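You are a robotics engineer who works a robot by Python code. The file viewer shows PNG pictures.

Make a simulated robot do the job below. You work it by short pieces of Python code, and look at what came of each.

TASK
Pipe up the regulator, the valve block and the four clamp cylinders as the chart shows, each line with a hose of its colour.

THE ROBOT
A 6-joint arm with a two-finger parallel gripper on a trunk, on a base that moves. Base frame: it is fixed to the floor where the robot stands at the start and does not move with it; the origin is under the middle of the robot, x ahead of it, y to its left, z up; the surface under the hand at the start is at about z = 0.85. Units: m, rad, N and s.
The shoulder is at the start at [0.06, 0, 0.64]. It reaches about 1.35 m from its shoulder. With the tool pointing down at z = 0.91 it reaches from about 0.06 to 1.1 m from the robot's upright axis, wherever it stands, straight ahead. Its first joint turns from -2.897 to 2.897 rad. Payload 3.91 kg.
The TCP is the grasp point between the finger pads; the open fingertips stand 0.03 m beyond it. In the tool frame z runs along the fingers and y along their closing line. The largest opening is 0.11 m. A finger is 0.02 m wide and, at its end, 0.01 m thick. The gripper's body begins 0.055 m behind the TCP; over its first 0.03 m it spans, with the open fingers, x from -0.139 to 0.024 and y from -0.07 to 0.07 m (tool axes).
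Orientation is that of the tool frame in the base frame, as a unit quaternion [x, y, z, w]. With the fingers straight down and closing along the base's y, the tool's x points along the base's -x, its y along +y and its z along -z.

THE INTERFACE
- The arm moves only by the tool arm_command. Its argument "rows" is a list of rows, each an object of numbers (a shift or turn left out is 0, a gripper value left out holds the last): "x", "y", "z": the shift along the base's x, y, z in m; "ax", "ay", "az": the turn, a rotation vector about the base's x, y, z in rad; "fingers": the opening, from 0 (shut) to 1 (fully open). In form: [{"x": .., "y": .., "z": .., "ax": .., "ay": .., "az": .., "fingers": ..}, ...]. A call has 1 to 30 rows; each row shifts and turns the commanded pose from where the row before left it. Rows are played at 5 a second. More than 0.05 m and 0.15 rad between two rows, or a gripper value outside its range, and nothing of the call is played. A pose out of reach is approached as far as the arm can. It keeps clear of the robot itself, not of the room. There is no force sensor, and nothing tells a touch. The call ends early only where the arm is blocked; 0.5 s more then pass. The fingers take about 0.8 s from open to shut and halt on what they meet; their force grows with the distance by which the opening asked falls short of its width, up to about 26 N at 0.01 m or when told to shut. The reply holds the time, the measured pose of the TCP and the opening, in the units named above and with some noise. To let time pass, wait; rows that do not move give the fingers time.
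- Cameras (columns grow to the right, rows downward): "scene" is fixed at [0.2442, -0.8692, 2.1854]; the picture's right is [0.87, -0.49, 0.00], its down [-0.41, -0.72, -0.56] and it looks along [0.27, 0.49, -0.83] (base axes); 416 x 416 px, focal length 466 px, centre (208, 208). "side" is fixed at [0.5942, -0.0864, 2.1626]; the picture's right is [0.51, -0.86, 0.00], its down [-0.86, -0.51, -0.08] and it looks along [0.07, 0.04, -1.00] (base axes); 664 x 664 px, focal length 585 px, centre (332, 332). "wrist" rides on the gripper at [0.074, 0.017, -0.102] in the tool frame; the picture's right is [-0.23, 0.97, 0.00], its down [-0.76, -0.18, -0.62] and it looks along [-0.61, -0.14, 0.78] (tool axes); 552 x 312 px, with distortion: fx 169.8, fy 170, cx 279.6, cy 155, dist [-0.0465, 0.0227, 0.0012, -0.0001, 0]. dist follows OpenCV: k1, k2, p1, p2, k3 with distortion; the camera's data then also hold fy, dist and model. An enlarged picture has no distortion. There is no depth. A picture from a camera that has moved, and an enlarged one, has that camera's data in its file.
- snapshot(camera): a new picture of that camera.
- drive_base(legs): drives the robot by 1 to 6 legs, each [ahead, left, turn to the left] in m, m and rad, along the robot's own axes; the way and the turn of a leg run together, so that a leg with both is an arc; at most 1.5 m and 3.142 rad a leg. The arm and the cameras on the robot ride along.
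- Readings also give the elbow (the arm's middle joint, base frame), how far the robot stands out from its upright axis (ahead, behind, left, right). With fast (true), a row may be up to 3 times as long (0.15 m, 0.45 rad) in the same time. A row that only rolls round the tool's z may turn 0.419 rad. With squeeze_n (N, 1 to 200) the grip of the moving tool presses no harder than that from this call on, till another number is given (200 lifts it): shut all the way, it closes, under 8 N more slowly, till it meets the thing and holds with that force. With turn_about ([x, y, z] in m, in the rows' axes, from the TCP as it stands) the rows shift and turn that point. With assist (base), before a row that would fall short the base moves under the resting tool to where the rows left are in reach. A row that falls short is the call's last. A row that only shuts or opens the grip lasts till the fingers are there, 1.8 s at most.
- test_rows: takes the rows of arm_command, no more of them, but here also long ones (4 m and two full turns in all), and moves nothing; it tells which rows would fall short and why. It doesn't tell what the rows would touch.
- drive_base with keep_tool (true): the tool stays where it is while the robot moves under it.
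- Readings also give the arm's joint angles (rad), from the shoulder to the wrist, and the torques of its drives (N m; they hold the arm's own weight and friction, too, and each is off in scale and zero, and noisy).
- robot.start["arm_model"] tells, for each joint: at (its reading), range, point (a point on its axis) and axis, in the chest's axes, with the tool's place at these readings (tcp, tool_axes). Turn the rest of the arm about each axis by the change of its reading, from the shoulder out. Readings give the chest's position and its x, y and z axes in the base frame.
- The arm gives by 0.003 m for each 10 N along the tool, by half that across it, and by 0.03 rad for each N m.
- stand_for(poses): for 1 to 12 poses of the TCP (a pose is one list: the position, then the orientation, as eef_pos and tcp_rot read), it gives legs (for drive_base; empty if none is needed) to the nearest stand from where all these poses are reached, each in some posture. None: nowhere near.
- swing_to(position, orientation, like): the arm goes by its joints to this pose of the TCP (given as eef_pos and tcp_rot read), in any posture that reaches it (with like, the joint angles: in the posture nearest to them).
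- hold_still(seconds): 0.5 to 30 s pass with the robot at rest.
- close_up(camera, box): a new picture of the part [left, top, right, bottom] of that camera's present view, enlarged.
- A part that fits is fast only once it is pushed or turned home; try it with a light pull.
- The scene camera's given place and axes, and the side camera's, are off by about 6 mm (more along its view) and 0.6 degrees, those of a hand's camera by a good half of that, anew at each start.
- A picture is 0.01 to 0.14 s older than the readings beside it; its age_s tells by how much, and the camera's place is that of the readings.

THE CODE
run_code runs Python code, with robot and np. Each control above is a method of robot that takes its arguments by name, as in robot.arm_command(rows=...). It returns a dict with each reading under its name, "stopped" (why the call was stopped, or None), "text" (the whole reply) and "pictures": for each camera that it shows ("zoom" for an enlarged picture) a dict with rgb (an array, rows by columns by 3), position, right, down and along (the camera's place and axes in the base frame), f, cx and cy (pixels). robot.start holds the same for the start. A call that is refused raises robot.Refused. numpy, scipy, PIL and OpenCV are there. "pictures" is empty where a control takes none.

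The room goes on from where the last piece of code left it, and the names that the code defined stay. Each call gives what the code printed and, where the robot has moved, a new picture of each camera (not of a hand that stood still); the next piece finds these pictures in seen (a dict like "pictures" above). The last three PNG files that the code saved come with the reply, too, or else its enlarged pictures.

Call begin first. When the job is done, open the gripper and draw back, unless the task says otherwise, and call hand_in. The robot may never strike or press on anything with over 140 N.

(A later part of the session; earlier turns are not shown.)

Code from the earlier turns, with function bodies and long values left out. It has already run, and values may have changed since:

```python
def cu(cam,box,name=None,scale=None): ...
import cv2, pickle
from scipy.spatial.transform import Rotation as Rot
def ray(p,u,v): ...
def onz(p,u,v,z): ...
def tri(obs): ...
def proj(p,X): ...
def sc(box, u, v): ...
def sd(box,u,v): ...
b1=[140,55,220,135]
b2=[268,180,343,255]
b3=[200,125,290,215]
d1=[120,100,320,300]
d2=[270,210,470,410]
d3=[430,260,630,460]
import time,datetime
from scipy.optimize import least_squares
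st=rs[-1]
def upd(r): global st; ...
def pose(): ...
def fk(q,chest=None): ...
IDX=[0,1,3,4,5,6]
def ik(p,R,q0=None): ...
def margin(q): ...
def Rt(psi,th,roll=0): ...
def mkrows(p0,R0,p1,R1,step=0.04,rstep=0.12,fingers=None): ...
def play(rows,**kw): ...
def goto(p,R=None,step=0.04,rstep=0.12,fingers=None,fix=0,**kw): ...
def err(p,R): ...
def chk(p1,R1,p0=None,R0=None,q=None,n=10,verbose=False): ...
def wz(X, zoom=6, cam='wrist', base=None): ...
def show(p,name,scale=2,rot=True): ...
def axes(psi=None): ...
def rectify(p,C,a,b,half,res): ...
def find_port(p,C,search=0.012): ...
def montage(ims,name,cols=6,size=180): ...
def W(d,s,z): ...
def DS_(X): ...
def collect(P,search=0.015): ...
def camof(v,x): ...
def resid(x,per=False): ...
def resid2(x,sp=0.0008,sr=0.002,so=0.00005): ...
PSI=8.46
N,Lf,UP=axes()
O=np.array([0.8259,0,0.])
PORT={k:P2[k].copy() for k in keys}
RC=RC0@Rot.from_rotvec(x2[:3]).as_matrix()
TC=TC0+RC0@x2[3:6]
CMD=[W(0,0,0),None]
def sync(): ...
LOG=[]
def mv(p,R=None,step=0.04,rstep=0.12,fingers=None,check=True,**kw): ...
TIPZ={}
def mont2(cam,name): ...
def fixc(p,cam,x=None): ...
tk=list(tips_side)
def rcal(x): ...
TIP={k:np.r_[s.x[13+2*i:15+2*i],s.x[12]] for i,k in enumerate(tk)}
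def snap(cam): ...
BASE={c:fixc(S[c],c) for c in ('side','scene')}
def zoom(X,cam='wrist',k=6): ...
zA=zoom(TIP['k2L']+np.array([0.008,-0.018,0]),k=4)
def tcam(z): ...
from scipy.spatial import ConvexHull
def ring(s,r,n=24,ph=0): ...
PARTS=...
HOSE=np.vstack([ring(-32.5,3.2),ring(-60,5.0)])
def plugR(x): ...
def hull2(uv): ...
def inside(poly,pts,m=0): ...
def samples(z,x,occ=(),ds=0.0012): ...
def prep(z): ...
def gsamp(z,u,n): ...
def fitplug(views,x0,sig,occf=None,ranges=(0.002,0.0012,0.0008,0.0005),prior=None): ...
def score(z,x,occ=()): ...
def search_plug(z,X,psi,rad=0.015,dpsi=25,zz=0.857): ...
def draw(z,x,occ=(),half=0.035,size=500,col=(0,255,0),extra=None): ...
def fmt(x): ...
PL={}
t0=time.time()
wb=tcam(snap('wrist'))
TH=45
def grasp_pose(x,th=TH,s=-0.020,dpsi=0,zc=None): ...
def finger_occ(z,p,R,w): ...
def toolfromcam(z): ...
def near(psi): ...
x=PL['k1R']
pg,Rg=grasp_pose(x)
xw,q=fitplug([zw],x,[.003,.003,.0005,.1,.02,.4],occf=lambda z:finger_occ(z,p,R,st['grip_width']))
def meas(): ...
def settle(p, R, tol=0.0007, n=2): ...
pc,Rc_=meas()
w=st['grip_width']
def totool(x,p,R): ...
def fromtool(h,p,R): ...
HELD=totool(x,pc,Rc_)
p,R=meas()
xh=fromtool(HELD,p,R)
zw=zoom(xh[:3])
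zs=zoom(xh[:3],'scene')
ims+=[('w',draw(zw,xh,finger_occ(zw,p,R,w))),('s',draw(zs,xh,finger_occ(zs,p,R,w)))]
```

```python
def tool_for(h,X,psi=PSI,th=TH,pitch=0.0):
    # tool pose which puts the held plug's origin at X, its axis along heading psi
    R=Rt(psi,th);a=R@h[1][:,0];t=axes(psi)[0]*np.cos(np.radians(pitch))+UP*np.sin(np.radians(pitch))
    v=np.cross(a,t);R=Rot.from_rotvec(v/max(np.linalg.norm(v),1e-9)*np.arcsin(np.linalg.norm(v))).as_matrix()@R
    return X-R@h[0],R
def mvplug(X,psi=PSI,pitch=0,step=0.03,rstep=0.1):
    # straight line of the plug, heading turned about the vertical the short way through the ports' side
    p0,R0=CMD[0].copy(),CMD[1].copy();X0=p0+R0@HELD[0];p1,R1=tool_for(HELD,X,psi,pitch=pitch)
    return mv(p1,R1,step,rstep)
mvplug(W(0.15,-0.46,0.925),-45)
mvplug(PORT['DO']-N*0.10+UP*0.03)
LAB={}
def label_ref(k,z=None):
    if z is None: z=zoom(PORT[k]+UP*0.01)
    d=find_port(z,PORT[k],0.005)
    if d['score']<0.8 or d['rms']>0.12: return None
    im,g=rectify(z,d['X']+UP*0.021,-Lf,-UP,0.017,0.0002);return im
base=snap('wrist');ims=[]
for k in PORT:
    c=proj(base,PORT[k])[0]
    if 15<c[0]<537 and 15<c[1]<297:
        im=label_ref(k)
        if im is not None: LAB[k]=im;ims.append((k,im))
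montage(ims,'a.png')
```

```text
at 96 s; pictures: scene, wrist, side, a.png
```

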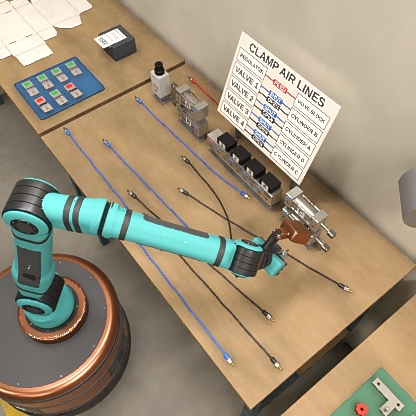

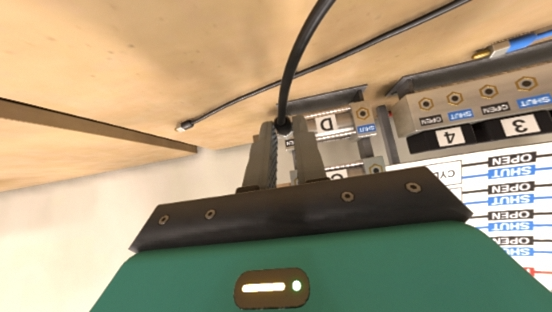

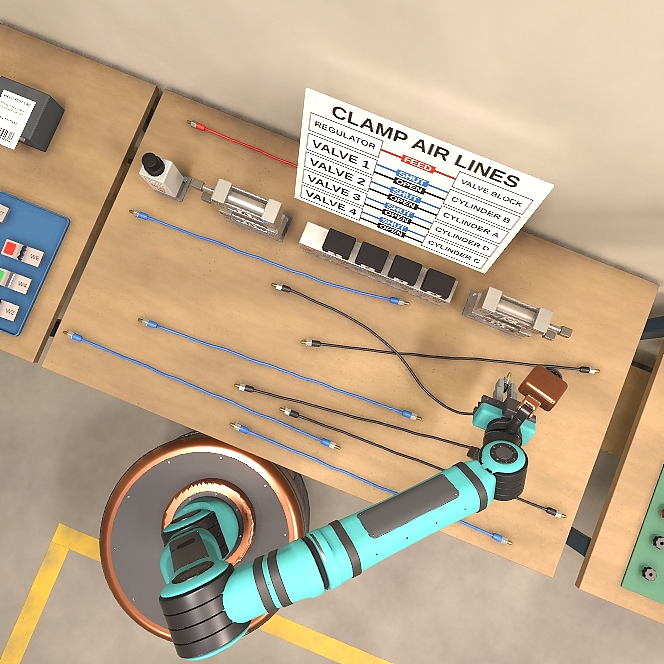

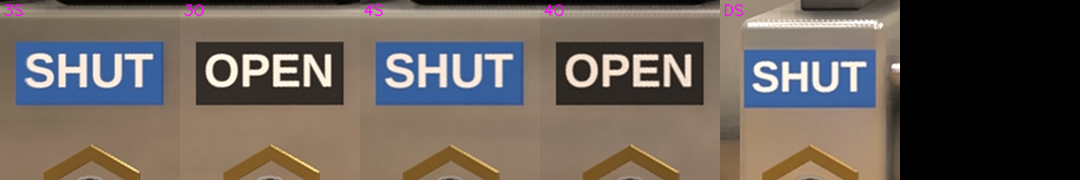

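```python
USED=set()
shutpoly=np.array([(0,312),(85,312),(115,255),(125,245),(152,198),(232,183),(244,150),(257,116),(280,108),(306,110),(320,145),(332,172),(440,155),(480,215),(552,280),(552,312)],np.float32)
def labkey(k): return ('V' if k[0] in '1234' else ('C' if k[0] in 'ABCD' else k))+(k[1] if len(k)>1 else '')
LREF={labkey(k):v for k,v in LAB.items()}
def find_label(z,k):
    ref=LREF[labkey(k)].astype(np.float32).mean(2)
    t=ref[35:105,20:151] if labkey(k)[0]!='C' else ref[35:105,26:145]
    ox=20 if labkey(k)[0]!='C' else 26
    C=PORT[k]+UP*0.021;im,g=rectify(z,C,-Lf,-UP,0.017,0.0002);gr=im.astype(np.float32).mean(2)
    t=t[8:-6,3:-3];m=cv2.matchTemplate(cv2.GaussianBlur(gr,(0,0),1),cv2.GaussianBlur(t,(0,0),1),cv2.TM_CCOEFF_NORMED)
    iy,ix=np.unravel_index(m.argmax(),m.shape)
    if not(0<iy<m.shape[0]-1 and 0<ix<m.shape[1]-1): return None
    sx=0.5*(m[iy,ix-1]-m[iy,ix+1])/(m[iy,ix-1]-2*m[iy,ix]+m[iy,ix+1]);sy=0.5*(m[iy-1,ix]-m[iy+1,ix])/(m[iy-1,ix]-2*m[iy,ix]+m[iy+1,ix])
    X=C-Lf*(ix+sx-ox-3)*0.0002-UP*(iy+sy-43)*0.0002
    return dict(X=X,score=m.max(),C=C)
def adj(z,e):
    q=dict(z);Rr=Rot.from_rotvec(e[:3]).as_matrix();q['position']=z['position']+e[3:]
    for a in('right','down','along'): q[a]=Rr@z[a]
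    return q
def locate(near_k,nmax=7,verbose=True):
    base=snap('wrist');ob=[];names=[]
    def vis(X,m=4):
        c=proj(base,X)[0]
        return (X-base['position'])@base['along']>0.05 and 20<c[0]<532 and 15<c[1]<297 and cv2.pointPolygonTest(shutpoly,(float(c[0]),float(c[1])),True)<-m
    n=0
    for k in sorted(PORT,key=lambda k:np.linalg.norm(PORT[k]-PORT[near_k])):
        dd=PORT[k]-base['position']
        if dd@N/np.linalg.norm(dd)<0.5: continue
        vp=k not in USED and vis(PORT[k]);vl=vis(PORT[k]+UP*0.023,10)
        if not(vp or vl): continue
        z=fixc(wz(PORT[k]+UP*0.01,5,'wrist',base),'wrist');got=False
        if vp:
            d=find_port(z,PORT[k],0.005)
            if d['score']>0.8 and d['rms']<0.12 and 0.0037<d['r']<0.0044:
                ob.append((PORT[k],d['X'],0.08));names.append(k);got=True
                if vl and labkey(k) not in LREF and dd@N/np.linalg.norm(dd)>0.7:
                    LREF[labkey(k)]=rectify(z,d['X']+UP*0.021,-Lf,-UP,0.017,0.0002)[0];print('new label',k);vl=False
        if vl and labkey(k) in LREF:
            d=find_label(z,k)
            if d and d['score']>0.8: ob.append((d['C'],d['X'],0.2));names.append('l'+k);got=True
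        n+=got
        if n>=nmax: break
    def f(e):
        out=[e[:3]/0.0012,e[3:]/0.0006];Rr=Rot.from_rotvec(e[:3]).as_matrix();c=base['position']+e[3:]
        for Xt,Xs,sg in ob:
            d=Rr@(Xs-base['position']);X=c+d*((Xt-c)@N)/(d@N);r=np.array([(X-Xt)@Lf,(X-Xt)@UP])*1000/sg
            out.append(np.sign(r)*np.sqrt(4*np.log1p(r*r/4)))
        return np.concatenate(out)
    s=least_squares(f,np.zeros(6),x_scale=0.001)
    if verbose: print('locate',names,'e',np.round(s.x*1000,1),'res',np.round(np.abs(s.fun[6:]).max() if ob else 0,1))
    return s.x,base
HB=[((-.024,.024),(-.056,.056),(-.11,-.055)),((-.013,.013),(-.03,.03),(-.06,-.04)),((-.047,-.024),(-.025,.025),(-.097,-.058)),((-.142,-.092),(-.035,.035),(-.125,-.046)),((-.15,-.13),(-.028,.028),(-.10,-.05)),((-.11,-.03),(-.015,.015),(-.145,-.11)),((-.045,.045),(-.055,.055),(-.25,-.11))]
def hand_occ(z,p,R,w):
    out=finger_occ(z,p,R,w)
    if z['cam']!='wrist':
        for b in HB:
            u=proj(z,np.array([[a,c,d] for a in b[0] for c in b[1] for d in b[2]])@R.T+p);out.append(u[hull2(u)])
    return out
def coarse(views,x,occf,ext=(0.0025,0.002,0.0025),rolls=(0,10,20,30,40,50),wts=None):
    a,l,u_=axes(np.degrees(x[3]));g=[np.arange(-e,e+1e-9,0.0004) for e in ext]
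    G=np.stack(np.meshgrid(*g,indexing='ij'),-1).reshape(-1,3);D=G@np.stack([a,l,u_]);best=[]
    for r in rolls:
        xx=x.copy();xx[5]=np.radians(r);tot=np.zeros(len(D));n=0
        for z in views:
            pts,ns,ppm,lab=samples(z,xx,occf(z))
            if len(pts)<5: continue
            u=proj(z,pts@plugR(xx).T+xx[:3]);du=proj(z,xx[:3]+D)-proj(z,xx[:3])
            cap=5 if z['cam']=='wrist' else 10
            tot+=np.minimum(gsamp(z,u[None]+du[:,None],ns[None]),cap).sum(1)/cap;n+=len(pts)
        tot=tot/max(n,1)-0.02*((G/np.array(ext))**2).sum(1)
        i=tot.argmax();xx[:3]+=D[i];best.append((tot[i],xx))
    return sorted(best,key=lambda t:-t[0])
def observe(k,name='a.png',cams=('scene','side'),search=True,ext=(0.0025,0.002,0.0025)):
    global HELD,OBS
    e,base=locate(k);p,R=toolfromcam(adj(base,e));w=0.0145
    x=fromtool(HELD,p,R)
    views=[adj(zoom(x[:3]),e)]+[zoom(x[:3],c,6 if c=='scene' else 9) for c in cams]
    occf=lambda z:hand_occ(z,p,R,w)
    views=[z for z in views if len(samples(z,x,occf(z))[0])>15]
    x1=coarse(views,x,occf,ext)[0][1] if search else x.copy()
    pr=x.copy();pr[5]=x1[5]
    x2_,q=fitplug(views,x1,[.002,.002,.002,.015,.03,.3],occf,ranges=(0.001,0.0007,0.0005),prior=pr)
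    old=HELD;HELD=totool(x2_,p,R)
    d=x2_[:3]-PORT[k];off=np.array([-d@N,d@Lf,d@UP])*1000;tipd=d+plugR(x2_)[:,0]*0.0123
    print('held',np.round(HELD[0]*1000,1),'moved',np.round((HELD[0]-old[0])*1000,1),'nut d,s,z',np.round(off,1),'tip s,z',np.round(np.array([tipd@Lf,tipd@UP])*1000,1),'dhead %.1f pitch %.1f'%(near(np.degrees(x2_[3])-PSI),np.degrees(x2_[4])),q)
    circ=PORT[k]+0.004*np.array([np.cos(a)*Lf+np.sin(a)*UP for a in np.arange(12)*np.pi/6])
    if name: montage([(z['cam'],draw(z,x2_,occf(z),half=0.028 if z['cam']=='wrist' else 0.045,extra=circ)) for z in views],name,len(views),460)
    OBS=dict(x=x2_,p=p,R=R,views=views);return x2_
mvplug(PORT['DO']-N*0.03,step=0.02)
x=observe('DO')
```

```text
locate ['DS', 'lDS', '4O', 'l4O'] e [ 1.3  0.2  0.5 -0.6  0.8  0.1] res 0.9
held [-9.7  0.9 40. ] moved [-1.6  1.   1.1] nut d,s,z [30.2  0.7  1.4] tip s,z [0.6 1.3] dhead -0.5 pitch -0.3 [(23, 41), (20, 25), (47, 56)]
at 98 s; pictures: scene, wrist, side, a.png
```

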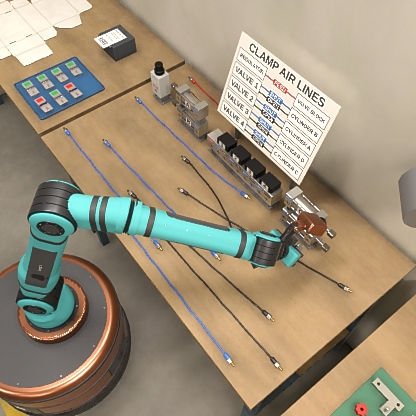

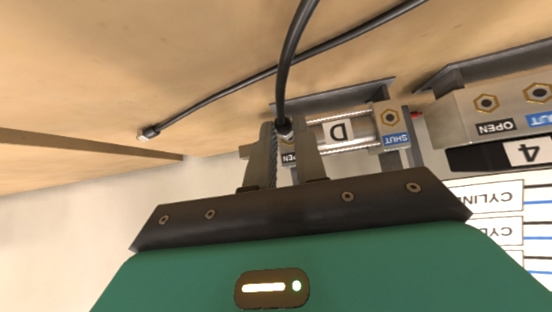

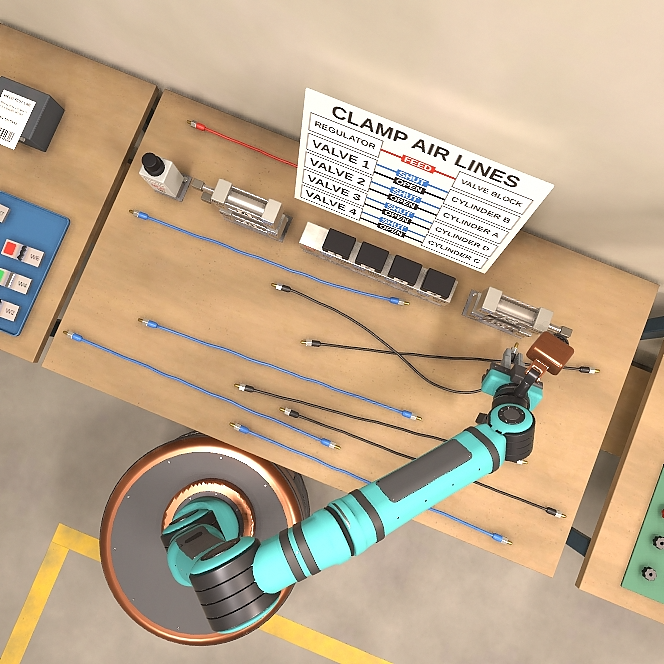

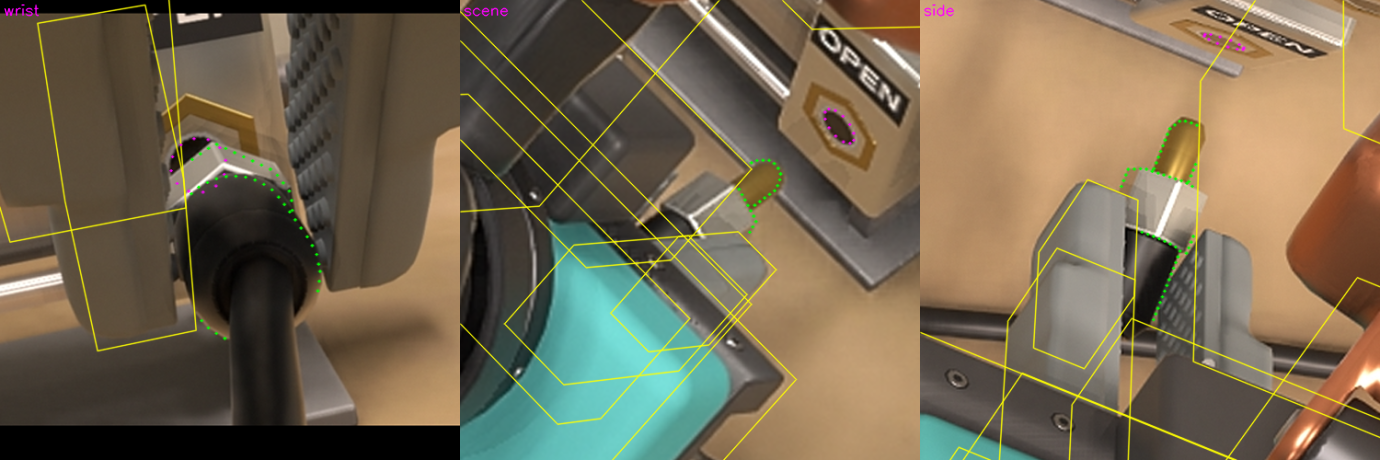

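```python
def align(k,D,rot=True):
    # shift the command so that the measured plug comes to depth D on the port's axis
    x=OBS['x'];a=plugR(x)[:,0];v=np.cross(a,N) if rot else np.zeros(3)
    if np.linalg.norm(v)<np.radians(0.8): v=np.zeros(3)
    Rr=Rot.from_rotvec(v).as_matrix();tip=x[:3]+a*0.0123
    ctip=CMD[0]+(tip-OBS['p']);tgt=ctip+(PORT[k]-N*(D-0.0123)-tip)
    mv(tgt+Rr@(CMD[0]-ctip),Rr@CMD[1],step=0.01)
align('DO',0.016);x=observe('DO');print(np.degrees(x[5]),st['joint torques'])
```

```text
locate ['DS', 'lDS', '4O', 'l4O'] e [-0.2  0.7  0.5 -0.7 -0.4 -0.8] res 0.6
held [-9.9  0.8 40.1] moved [-0.2 -0.1  0.1] nut d,s,z [15.2 -0.1  0.1] tip s,z [-0.2  0.1] dhead -0.5 pitch -0.1 [(28, 41), (15, 23), (49, 58)]
24.37454592781585 [-0.6, -39.27, 0.73, -21.4, 0.23, -0.48, 0.14]
at 99 s; pictures: scene, wrist, side, a.png
```

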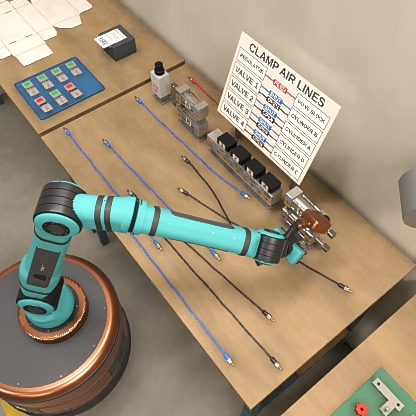

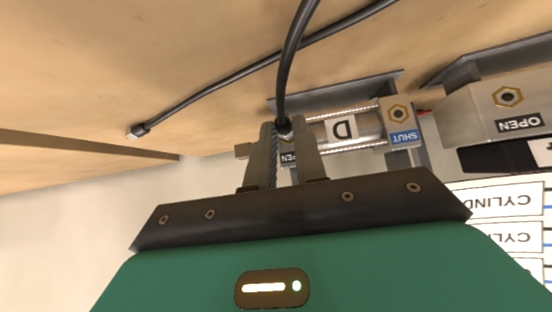

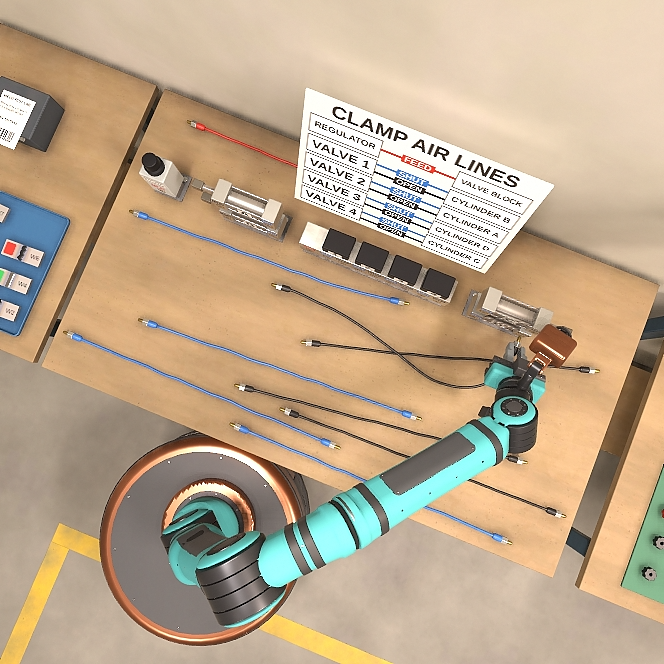

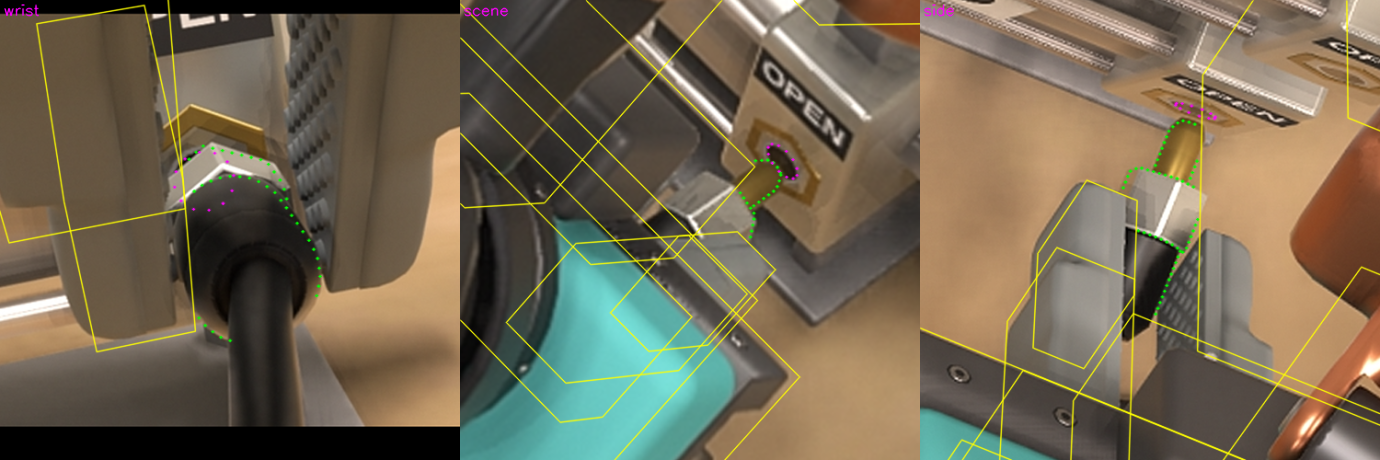

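```python
def jac():
    q=np.array(st['joint angles']);p0,R0,_=fk(q);pt=p0+R0@np.array([0,0,0.028]);J=[]
    for i in IDX:
        q2=q.copy();q2[i]+=1e-4;p,R,_=fk(q2);J.append((p+R@np.array([0,0,0.028])-pt)/1e-4)
    return np.array(J)
def force(t0):
    dt=(np.array(st['joint torques'])-t0)[IDX];wt=np.array([1,1,1,2,2,1.])
    F=np.linalg.lstsq(jac()*wt[:,None],dt*wt,rcond=None)[0];return np.round([F@N,F@Lf,F@UP],1)
def depth(k):
    e,base=locate(k,4,False);p,R=toolfromcam(adj(base,e));x=fromtool(HELD,p,R);d=x[:3]-PORT[k];return np.round(np.array([-d@N,d@Lf,d@UP])*1000,1)
t0=np.array(st['joint torques']);D=0.0152
for Dn in [0.010,0.006,0.003,0.001,-0.001]:
    mv(CMD[0]+N*(D-Dn),step=0.002);D=Dn;print(D,depth('DO'),force(t0),st['grip_width'])
x=observe('DO',search=False)
```

```text
0.01 [10.3  0.5  0.1] [ 1.6 -0.9  1.1] 0.015
0.006 [6.9 0.4 0.3] [ 2.5 -0.6  0.6] 0.015
0.003 [ 5.4  0.5 -0.1] [ 6.9 -1.3  0.7] 0.015
0.001 [4.6 0.2 0.1] [10.4 -3.   1.4] 0.015
-0.001 [3.8 0.1 0.3] [14.  -2.1  2. ] 0.015
locate ['DS', 'lDS', '4O'] e [ 0.7 -0.2 -0.2  0.  -0.5  0.5] res 0.4
held [-9.9  0.5 39.8] moved [ 0.  -0.3 -0.3] nut d,s,z [ 4.  -0.2  0.4] tip s,z [-0.3  0.1] dhead -0.5 pitch -1.4 [(39, 42), (11, 22), (43, 66)]
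at 103 s; pictures: scene, wrist, side, a.png
```

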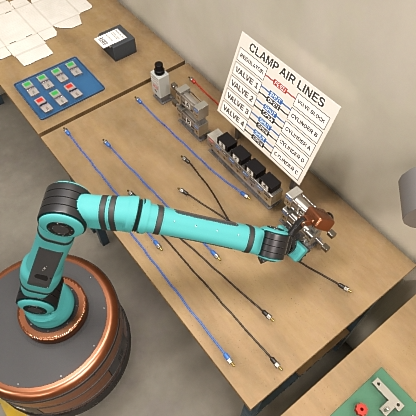

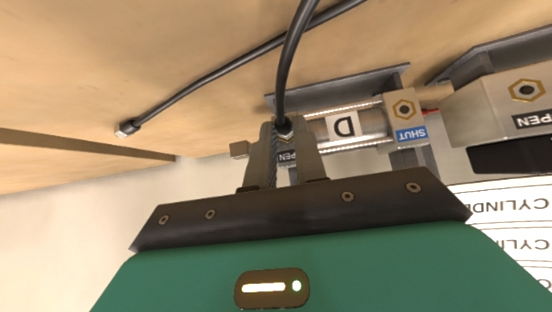

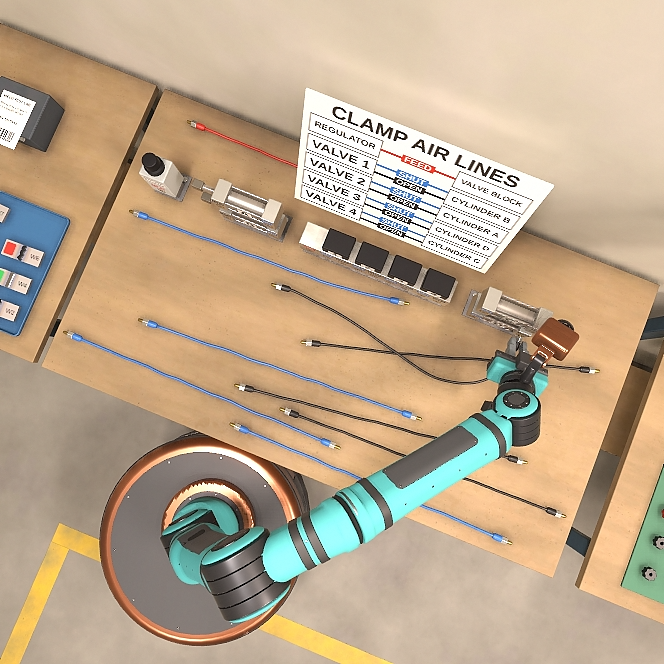

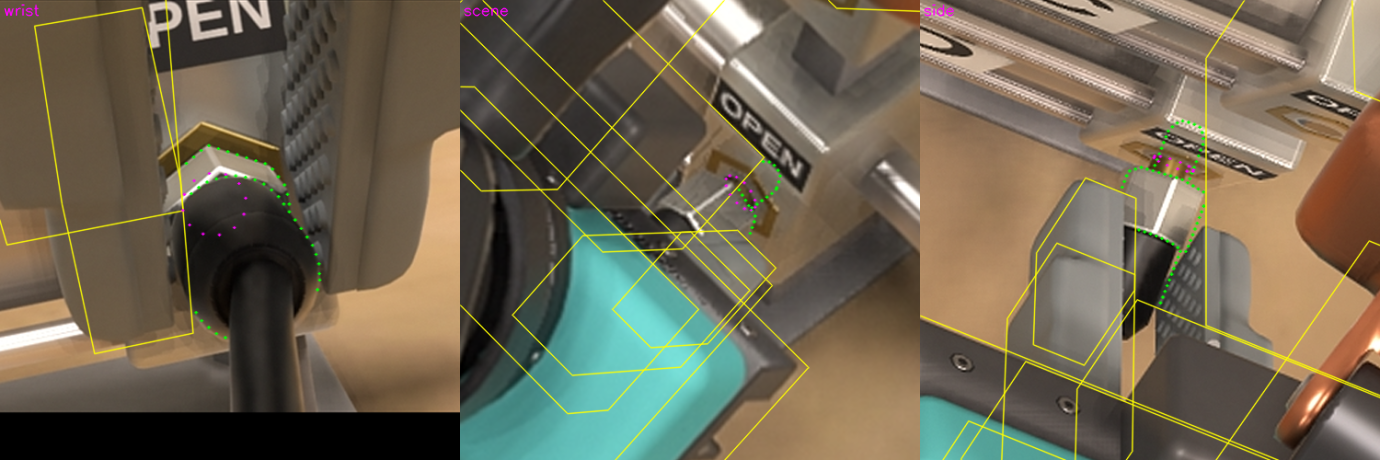

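```python
for Dn in [-0.003,-0.005,-0.007]:
    mv(CMD[0]+N*(D-Dn),step=0.002);D=Dn;dd=depth('DO');F=force(t0);print(D,dd,F,st['grip_width'])
    if dd[0]<0.8 or F[0]>30: break
x=observe('DO',search=False)
```

```text
-0.003 [ 0.2 -0.1  0.2] [11.4 -2.   2.8] 0.015
locate ['DS', 'lDS'] e [-0.3  0.5  0.3 -0.5  0.1 -0.7] res 0.6
held [-10.    0.9  39.7] moved [-0.1  0.4 -0.1] nut d,s,z [0.2 0.3 0.4] tip s,z [0.4 0.3] dhead 0.3 pitch -0.7 [(40, 42), (6, 21), (36, 66)]
at 104 s; pictures: scene, wrist, side, a.png
```

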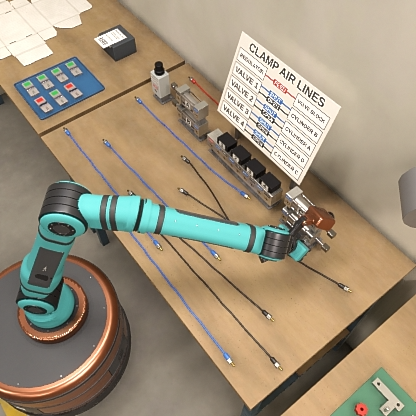

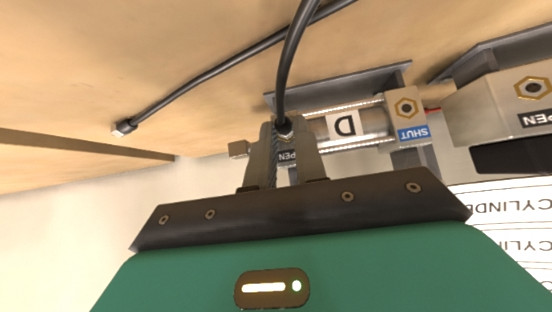

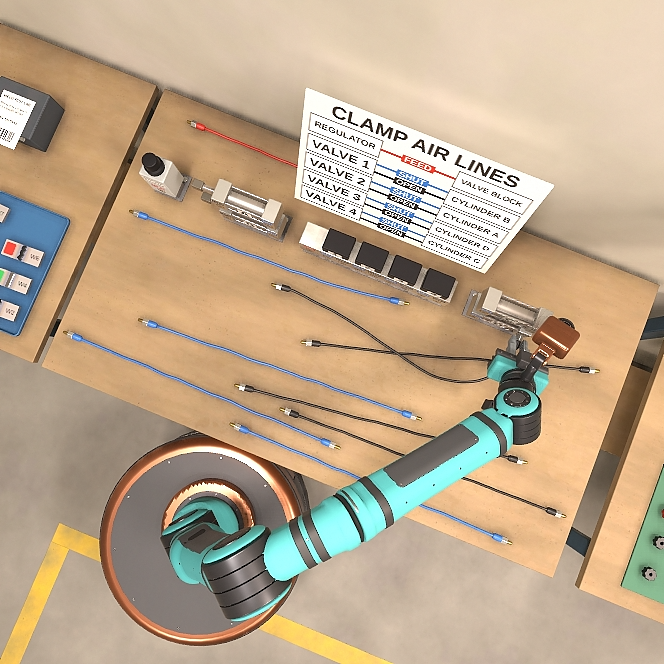

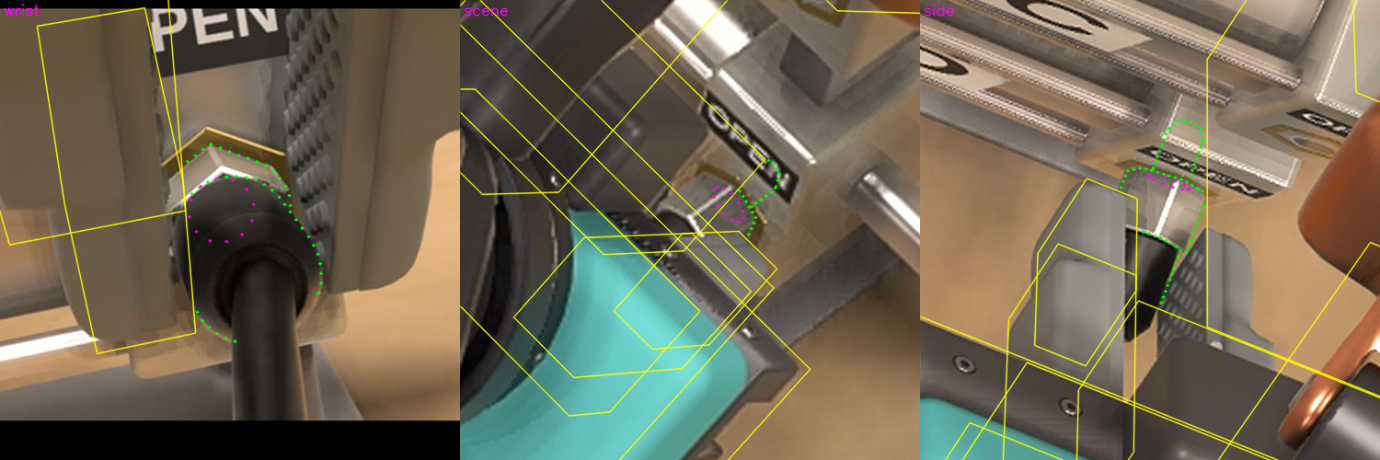

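```python
for Dn in [-0.0045,0.0,0.003,0.0]:
    mv(CMD[0]+N*(D-Dn),step=0.002);D=Dn;dd=depth('DO');F=force(t0);print(D,dd,F,st['grip_width'])
play([dict(fingers=0.21)]);print(st['grip_width'])
mv(CMD[0]-N*0.015+UP*0.03,step=0.015)
mv(CMD[0]-N*0.06+UP*0.08)
USED.add('DO')
def checkport(k,cams=('scene','side'),ret=False):
    x=np.r_[PORT[k],np.radians(PSI),0,0];p,R=meas();views=[zoom(PORT[k]-N*0.015,c,6 if c=='scene' else 9) for c in cams]
    def occf(z):
        B=np.array([[a,b,c] for a in(0.0005,0.02) for b in(-.006,.006) for c in(-.006,.006)])@np.stack([N,Lf,UP])+PORT[k];u=proj(z,B)
        return hand_occ(z,p,R,st['grip_width'])
    global PARTS
    keep=PARTS;PARTS=[np.vstack([ring(0.1,0.5),ring(0,0.5)]),keep[1],keep[2]]
    try:
        x1=coarse(views,x,occf,(0.004,0.001,0.001))[0][1];pr=x.copy();pr[5]=x1[5]
        x2_,q=fitplug(views,x1,[.004,.004,.0003,.03,.03,.3],occf,ranges=(0.001,0.0007,0.0005),prior=pr)
        d=x2_[:3]-PORT[k];print(k,'nut d,s,z',np.round(np.array([-d@N,d@Lf,d@UP])*1000,1),'dhead %.1f pitch %.1f'%(near(np.degrees(x2_[3])-PSI),np.degrees(x2_[4])),q)
        ims=[(k,draw(z,x2_,half=0.04)) for z in views]
    finally: PARTS=keep
    return ims
mv(W(0.2,-0.2,1.15),Rt(40,35))
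mv(W(0.2,0.25,1.15),Rt(60,35))
montage(checkport('DO'),'a.png',2,500)
```

```text
-0.0045 [-0.2  0.4  0.4] [11.1 -2.   2.9] 0.015
0.0 [ 0.3 -0.2  0.5] [ 0.2 -1.1  2.1] 0.015
0.003 [-0.3  0.3  0.1] [-12.7   1.   -0.5] 0.015
0.0 [-0.5  0.4  0.3] [-3.9 -1.3  0.4] 0.015
0.023
DO nut d,s,z [-0.8  0.3 -0.4] dhead -0.2 pitch 2.2 [(68, 85), (75, 84)]
at 114 s; pictures: scene, wrist, side, a.png
```

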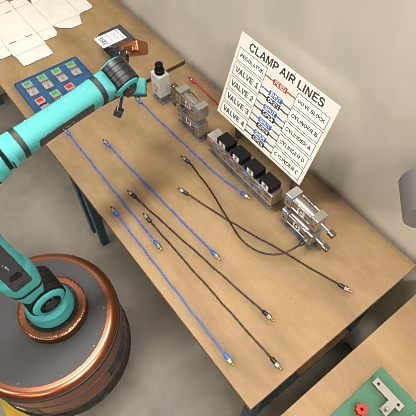

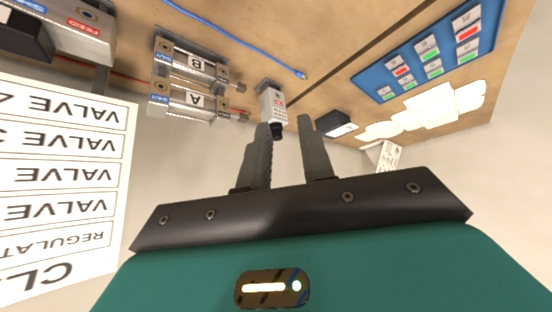

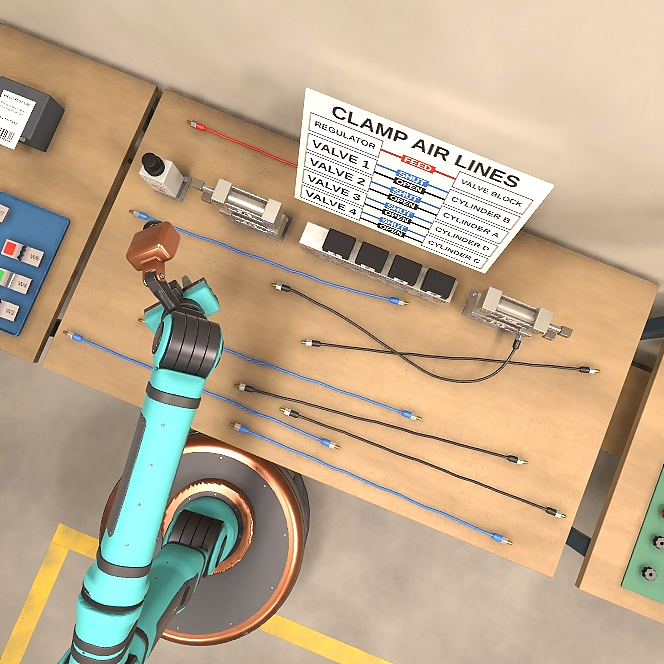

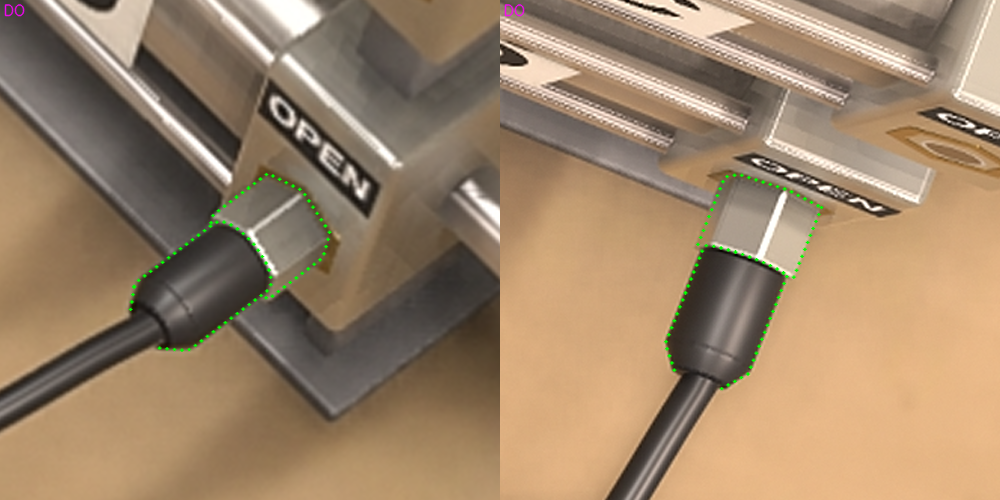

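```python
def T2(a,b):
    X,e=tri([(BASE['scene'],*a[1:]),(BASE['side'],*b[1:])]);return np.round(DS_(X),4),np.round(e[0],4)
print('knob top',T2(sc(b1,195,98),sd(d1,145,298)))
print('reg top front right',T2(sc(b1,192,250),sd(d1,213,411)),'back right',T2(sc(b1,299,196),sd(d1,259,306)),'front left',T2(sc(b1,109,175),sd(d1,96,364)))
print('A top front right',T2(sc(b1,610,572),sd(d1,765,612)),'back right',T2(sc(b1,711,517),sd(d1,807,513)),'front left',T2(sc(b1,373,353),sd(d1,457,489)))
print('C top front right',T2(sc(b2,553,473),sd(d3,581,362)))
print('valve4 top front right',T2(sc(b3,661,592),sd(d2,886,438)),'back',T2(sc(b3,751,532),sd(d2,924,338)))
for a,b in [((241,31),(306,88)),((340,101),(554,185)),((217,109),(295,197))]: print('chart',T2((0,*a),(0,*b)))
for uv in [(45,367),(555,577),(658,283),(168,92)]: print('table',DS_(onz(BASE['side'],*uv,0.85)))
def findplug(uv,h,rad=0.015,dpsi=30,zz=0.857,cams=('side','scene'),name='a.png'):
    X=onz(BASE['side'],*uv,zz)
    zs=[zoom(X,c,6 if c=='scene' else 9) for c in cams]
    sc_,x=search_plug(zs[0],X,h,rad,dpsi,zz)
    p,R=meas();occf=lambda z:hand_occ(z,p,R,st['grip_width'])
    res=[]
    for c in coarse(zs,x,occf,(0.0012,0.0012,0.002))[:2]:
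        res.append(fitplug(zs,c[1],[.003,.003,.003,.1,.1,.3],occf,ranges=(0.0012,0.0008,0.0005)))
    x,q=max(res,key=lambda t:sum(a for a,b in t[1]));print(round(sc_,1),fmt(x),q)
    if name: montage([(z['cam'],draw(z,x,half=0.06)) for z in zs],name,len(zs),500)
    return x
x=findplug((277,287),100)
```

```text
knob top (array([-0.0267,  0.4536,  1.0159]), np.float64(0.0001))
reg top front right (array([-0.0017,  0.4245,  0.9791]), np.float64(0.0002)) back right (array([-0.0498,  0.4251,  0.9784]), np.float64(0.0005)) front left (array([-0.0019,  0.4784,  0.9771]), np.float64(0.0005))
A top front right (array([-0.0022,  0.1737,  1.0148]), np.float64(0.0002)) back right (array([-0.0457,  0.174 ,  1.0138]), np.float64(0.0006)) front left (array([-0.0015,  0.3074,  1.0147]), np.float64(0.0008))
C top front right (array([-0.0019, -0.4061,  1.0142]), np.float64(0.0005))
valve4 top front right (array([-0.0037, -0.209 ,  0.9643]), np.float64(0.0004)) back (array([-0.0483, -0.2083,  0.9618]), np.float64(0.0005))
chart (array([-0.167 ,  0.1619,  1.266 ]), np.float64(0.0022))
chart (array([-0.1625, -0.2531,  1.2854]), np.float64(0.0012))
chart (array([-0.0737,  0.1595,  0.9876]), np.float64(0.0008))
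table [0.4572 0.5517 0.85  ]
table [ 0.455  -0.6614  0.85  ]
table [-0.2373 -0.6514  0.85  ]
table [-0.2295  0.5503  0.85  ]
6.6 [0.7114 0.1277 0.8566] dsz [0.0945 0.1431 0.8566] head 105.6 pitch 1.8 roll 34 [(97, 107), (89, 102)]
at 114 s; pictures: a.png
```

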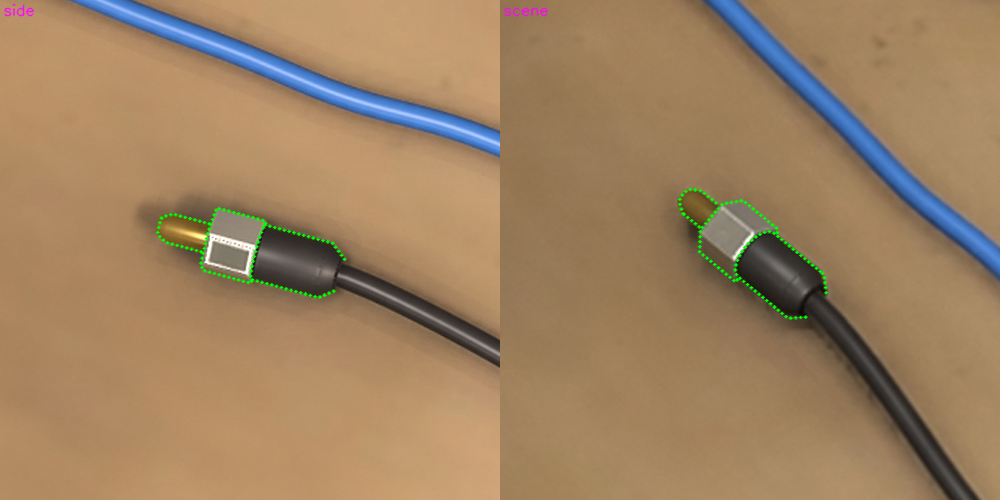

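```python
FIX={'valve':((-0.055,0),(-0.217,0.12),(0.85,0.966)),'AB':((-0.05,0),(0.172,0.31),(0.85,1.016)),'rodAB':((-0.036,-0.012),(0.31,0.37),(0.88,1.005)),'CD':((-0.05,0),(-0.408,-0.27),(0.85,1.016)),'rodCD':((-0.036,-0.012),(-0.468,-0.408),(0.88,1.005)),
'reg':((-0.052,0),(0.423,0.48),(0.85,0.98)),'knob':((-0.048,-0.005),(0.43,0.474),(0.98,1.017)),'table':((-0.24,0.457),(-1.5,1.5),(0.81,0.85)),'wall':((-0.6,-0.25),(-2,2),(0,3)),'lamp':((-0.25,0.07),(-0.74,-0.49),(1.28,1.5)),'printer':((-0.16,0.06),(0.68,0.9),(0.85,0.95))}
for i in range(8): FIX['chart%d'%i]=((-0.09-0.0125*(i+1),-0.068-0.0125*i),(-0.258,0.166),(0.98+0.039*i,0.98+0.039*(i+1)))
FB=np.array(list(FIX.values()));FN=list(FIX)
def boxpts(b,n=4):
    return np.stack(np.meshgrid(*[np.linspace(a,c,max(2,int((c-a)/0.012)+1)) for a,c in b]),-1).reshape(-1,3)
HP=np.vstack([boxpts(b) for b in [((-.024,.024),(-.056,.056),(-.11,-.055)),((-.047,-.024),(-.025,.025),(-.097,-.058)),((-.138,-.104),(-.032,.032),(-.11,-.05)),((-.138,-.092),(-.032,.032),(-.125,-.085)),((-.11,-.03),(-.015,.015),(-.145,-.11)),((.066,.096),(0,.034),(-.135,-.108)),((-.035,.035),(-.035,.035),(-.17,-.11))]])
def bdist(P,rad=0):
    Q=np.stack([-(P-O)@N,(P-O)@Lf,P[:,2]],1)
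    d=np.linalg.norm(np.maximum(np.maximum(FB[None,:,:,0]-Q[:,None],Q[:,None]-FB[None,:,:,1]),0),axis=2)-rad
    i=np.unravel_index(d.argmin(),d.shape);return d[i],FN[i[1]]
def clear(p,R,q):
    pts=fk(q)[2];t=np.linspace(0,1,14)[:,None]
    c=[bdist(HP@R.T+p)+('hand',),bdist(pts[5][None],0.065)+('wrist',),bdist(pts[3]+(pts[5]-pts[3])*t,0.055)+('fore',),bdist(pts[1]+(pts[3]-pts[1])*t,0.07)+('upper',)]
    return min(c)
def pathchk(p1,R1,p0=None,R0=None,q=None):
    if p0 is None: p0,R0=CMD
    q=np.array(st['joint angles'] if q is None else q);dv=Rot.from_matrix(R1@R0.T).as_rotvec()
    n=max(2,int(np.linalg.norm(p1-p0)/0.03),int(np.linalg.norm(dv)/0.12));m=9;e=0;w=9;c=(9,)
    for s_ in np.linspace(0,1,n+1)[1:]:
        p=p0+(p1-p0)*s_;R=Rot.from_rotvec(dv*s_).as_matrix()@R0
        q,ee=ik(p,R,q);m=min(m,margin(q));e=max(e,ee);w=min(w,abs(q[5]));c=min(c,clear(p,R,q))
    return q,m,e,w,c
def mv(p,R=None,step=0.04,rstep=0.12,fingers=None,check=True,minc=0.008,**kw):
    p=np.array(p,float)
    if R is None: R=CMD[1]
    if check and (np.linalg.norm(p-CMD[0])>0.022 or Rot.from_matrix(R@CMD[1].T).magnitude()>0.1):
        q,m,e,w,c=pathchk(p,R)
        if m<0.04 or e>1e-3 or w<0.12 or c[0]<minc: raise RuntimeError(f'path bad {q} margin {m} err {e} wrist {w} clear {c}')
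    rows=mkrows(CMD[0],CMD[1],p,R,step,rstep,fingers)
    try: r=play(rows,**kw)
    except RuntimeError:
        sync();raise
    CMD[0]=p.copy();CMD[1]=R.copy()
    e=err(p,R);LOG.append(np.r_[e[0],e[1]])
    return r
def heading(R=None):
    R=CMD[1] if R is None else R;l=R[:,1];return np.degrees(np.arctan2(-l[0],l[1]))
def travel(p,psi,th=TH,z=None,fingers=None):
    # free move: up, turn the way that passes heading 0, down is left to the caller
    h0=heading();n=max(1,int(np.ceil(abs(psi-h0)/70)));p0=CMD[0].copy()
    for i in range(1,n+1): mv(p0+(np.array(p)-p0)*i/n,Rt(h0+(psi-h0)*i/n,th),fingers=fingers)
def pick(x,dpsi=0,opening=0.28,lift=0.05,th=TH,high=0.13,zc=None,s=-0.020):
    global HELD
    pg,Rg=grasp_pose(x,th=th,dpsi=dpsi,zc=zc,s=s)
    travel(pg+UP*high,np.degrees(x[3])+dpsi,th,fingers=opening)
    mv(pg+UP*0.02,Rg,step=0.03);e=meas()[0]-CMD[0];e[2]=0
    mv(pg+UP*0.004-0.5*e,Rg,step=0.008);e2=meas()[0]-CMD[0]
    mv(pg-0.5*e-UP*0.5*np.clip(e2[2],-0.001,0.002),Rg,step=0.004)
    pm=meas()[0]
    if pm[2]-pg[2]>0.001: mv(CMD[0]-UP*min(0.0015,0.6*(pm[2]-pg[2])))
    play([dict(fingers=0.0)]);play([dict(x=0.0)])
    pc,Rc_=meas();print('grasp err',np.round((pc-pg)*1000,1),'width',st['grip_width'])
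    h=totool(x,pc,Rc_);e=Rot.from_matrix(h[1]).as_matrix();a=e[:,0].copy();a[1]=0;a/=np.linalg.norm(a)
    v=np.cross(e[:,0],a);c=h[0]+e[:,0]*s;c[1]=0.0006
    HELD=(c-a*s,Rot.from_rotvec(v).as_matrix()@e)
    if lift: mv(CMD[0]+UP*lift,step=0.02);print('lifted, width',st['grip_width'])
pick(x)
mvplug(W(0.13,0.10,0.925),70)
mvplug(W(0.13,0.0,0.93),40)
mvplug(W(0.10,-0.10,0.92),15)
mvplug(PORT['3O']-N*0.03,step=0.02)
x=observe('3O')
```

```text
grasp err [-1.   0.  -1.2] width 0.015
lifted, width 0.015
locate ['3S', '4O', '2O', 'l2O', '2S', 'l2S', '1O', 'l1O', 'DS', 'lDS', '1S', 'l1S'] e [ 0.4  1.1  0.7  0.5  0.7 -1.5] res 0.4
held [-9.1  0.4 38.1] moved [-0.4 -0.2 -0.8] nut d,s,z [30.9 -0.8  1.9] tip s,z [-0.8  1.9] dhead -0.4 pitch -0.0 [(39, 46), (45, 47)]
at 129 s; pictures: scene, wrist, side, a.png
```

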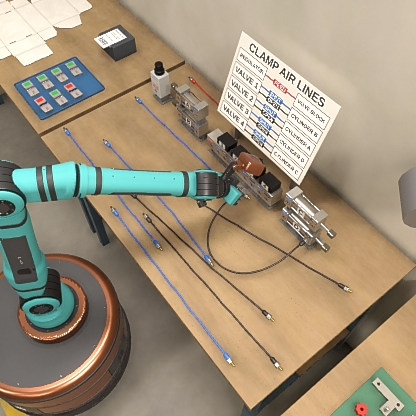

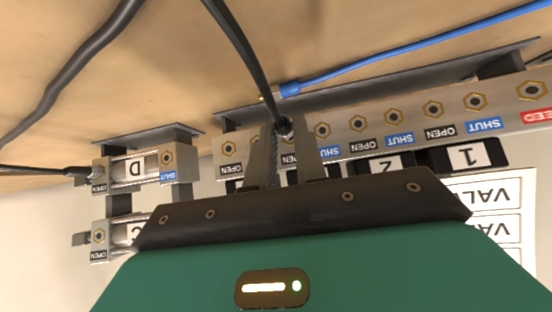

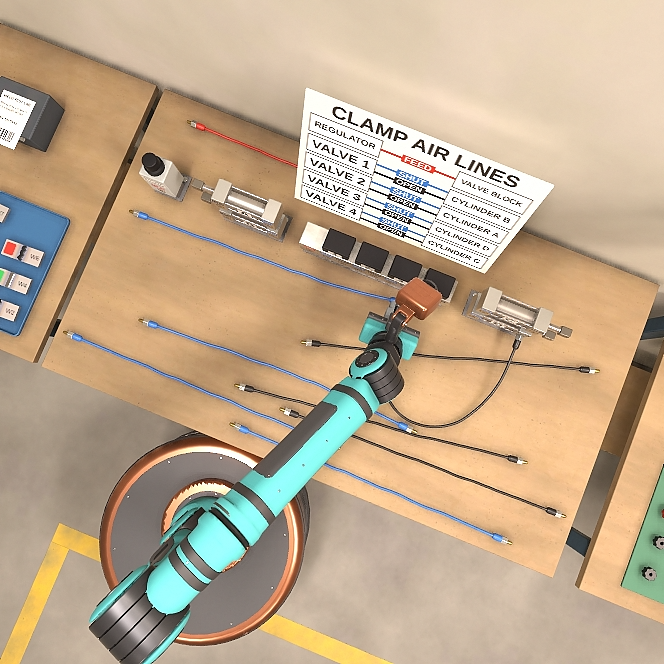

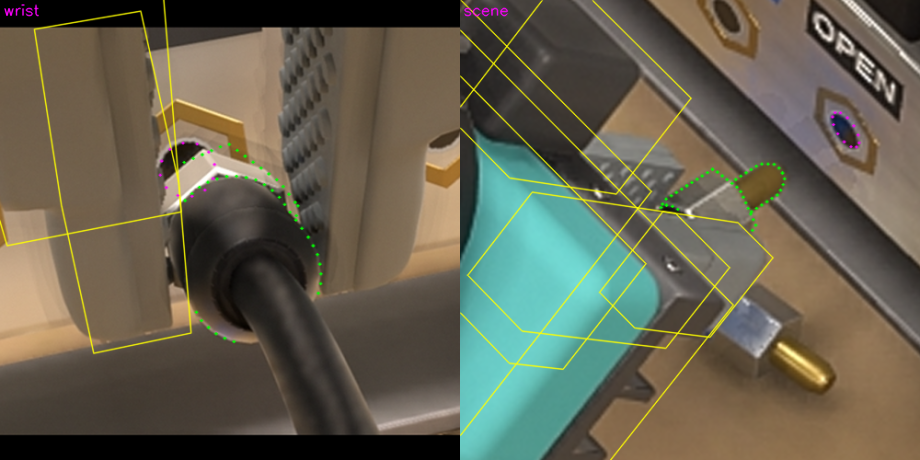

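```python
def insert(k,release=True):
    for i in range(3):
        align(k,0.0165,rot=(i==0));x=observe(k,'a.png',ext=(0.0012,0.0008,0.0008))
        t=x[:3]+plugR(x)[:,0]*0.0123-PORT[k]
        if np.hypot(t@Lf,t@UP)<0.0006: break
    t0=np.array(st['joint torques']);D=-(x[:3]-PORT[k])@N
    mv(CMD[0]+N*(D-0.008)-0.6*((t@Lf)*Lf+(t@UP)*UP),step=0.003);D=0.008
    dd=depth(k);F=force(t0);print('in',dd,F)
    if dd[0]>10.3 or F[0]>7:
        mv(CMD[0]-N*0.012,step=0.003);print('NOT ENTERED');return False
    seated=False
    for Dn in [0.001,-0.003,-0.005,-0.007,-0.009]:
        mv(CMD[0]+N*(D-Dn),step=0.002);D=Dn;dd=depth(k);F=force(t0);print(D,dd,F)
        if seated: break
        if dd[0]<0.9: seated=True
        if F[0]>30: break
    if not seated: print('NOT SEATED');return False
    d_in=dd[0]
    for Dn in [0.003]:
        mv(CMD[0]+N*(D-Dn),step=0.002);D=Dn;dd=depth(k);F=force(t0);print('pull',dd,F)
    ok=dd[0]<1.6 and F[0]<-4
    mv(CMD[0]+N*(D+0.0005),step=0.002)
    if not ok: print('PULL TEST DOUBTFUL');return False
    USED.add(k)
    if release: letgo()
    return True
def letgo():
    play([dict(fingers=0.21)])
    mv(CMD[0]-N*0.012+UP*0.03,step=0.015,minc=0.002)
    mv(CMD[0]-N*0.05+UP*0.09)
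if insert('3O'):
    travel(W(0.25,0.3,1.15),60,35)
    montage(checkport('3O'),'b.png',2,500)
```

```text
locate ['3S', '4O', 'l4O', '2O', 'l2O', '2S', 'l2S', '1O', 'l1O', 'DS', 'lDS', '1S', 'l1S'] e [ 1.6 -0.  -0.2 -0.5  0.1  0.8] res 0.6
held [-8.6  0.6 37.9] moved [ 0.5  0.2 -0.2] nut d,s,z [16.3  0.1 -0.8] tip s,z [ 0. -1.] dhead -0.2 pitch -1.2 [(39, 43), (45, 46)]
locate ['3S', '4O', 'l4O', '2O', 'l2O', '2S', 'l2S', '1O', 'l1O', 'DS', 'lDS', '1S', 'l1S'] e [ 1.6 -0.1 -0.1 -0.6  0.1  0.8] res 0.6
held [-8.7  0.8 38.2] moved [-0.1  0.2  0.3] nut d,s,z [16.2  0.3 -0.7] tip s,z [ 0.3 -1. ] dhead 0.2 pitch -1.6 [(38, 43), (44, 46)]
locate ['3S', '4O', 'l4O', '2O', 'l2O', '2S', 'l2S', '1O', 'l1O', 'DS', 'lDS', '1S', 'l1S'] e [ 0.3 -0.2 -0.7  0.2 -0.5  0.4] res 0.5
held [-8.6  0.7 38.3] moved [ 0.1 -0.1  0.1] nut d,s,z [16.1  0.2  1.1] tip s,z [0.3 0.7] dhead 0.1 pitch -1.8 [(37, 42), (44, 46)]
in [ 9.5 -0.4  1.2] [ 4.  -0.   1.9]
0.001 [ 5.2 -0.4  1.2] [11.2 -0.4  1.5]
-0.003 [ 2.3 -0.3  1.1] [12.9  0.1  1. ]
-0.005 [ 0.3 -0.3  1. ] [13.6  0.2  1.2]
-0.007 [ 0.3 -0.2  1. ] [20.2 -0.   1.5]
pull [ 0.2 -0.1  0.9] [-8.  -0.5  2.3]
3O nut d,s,z [-0.5  0.2 -0.1] dhead -0.2 pitch 0.4 [(64, 84), (76, 82)]
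at 142 s; pictures: scene, wrist, side, a.png, b.png
```

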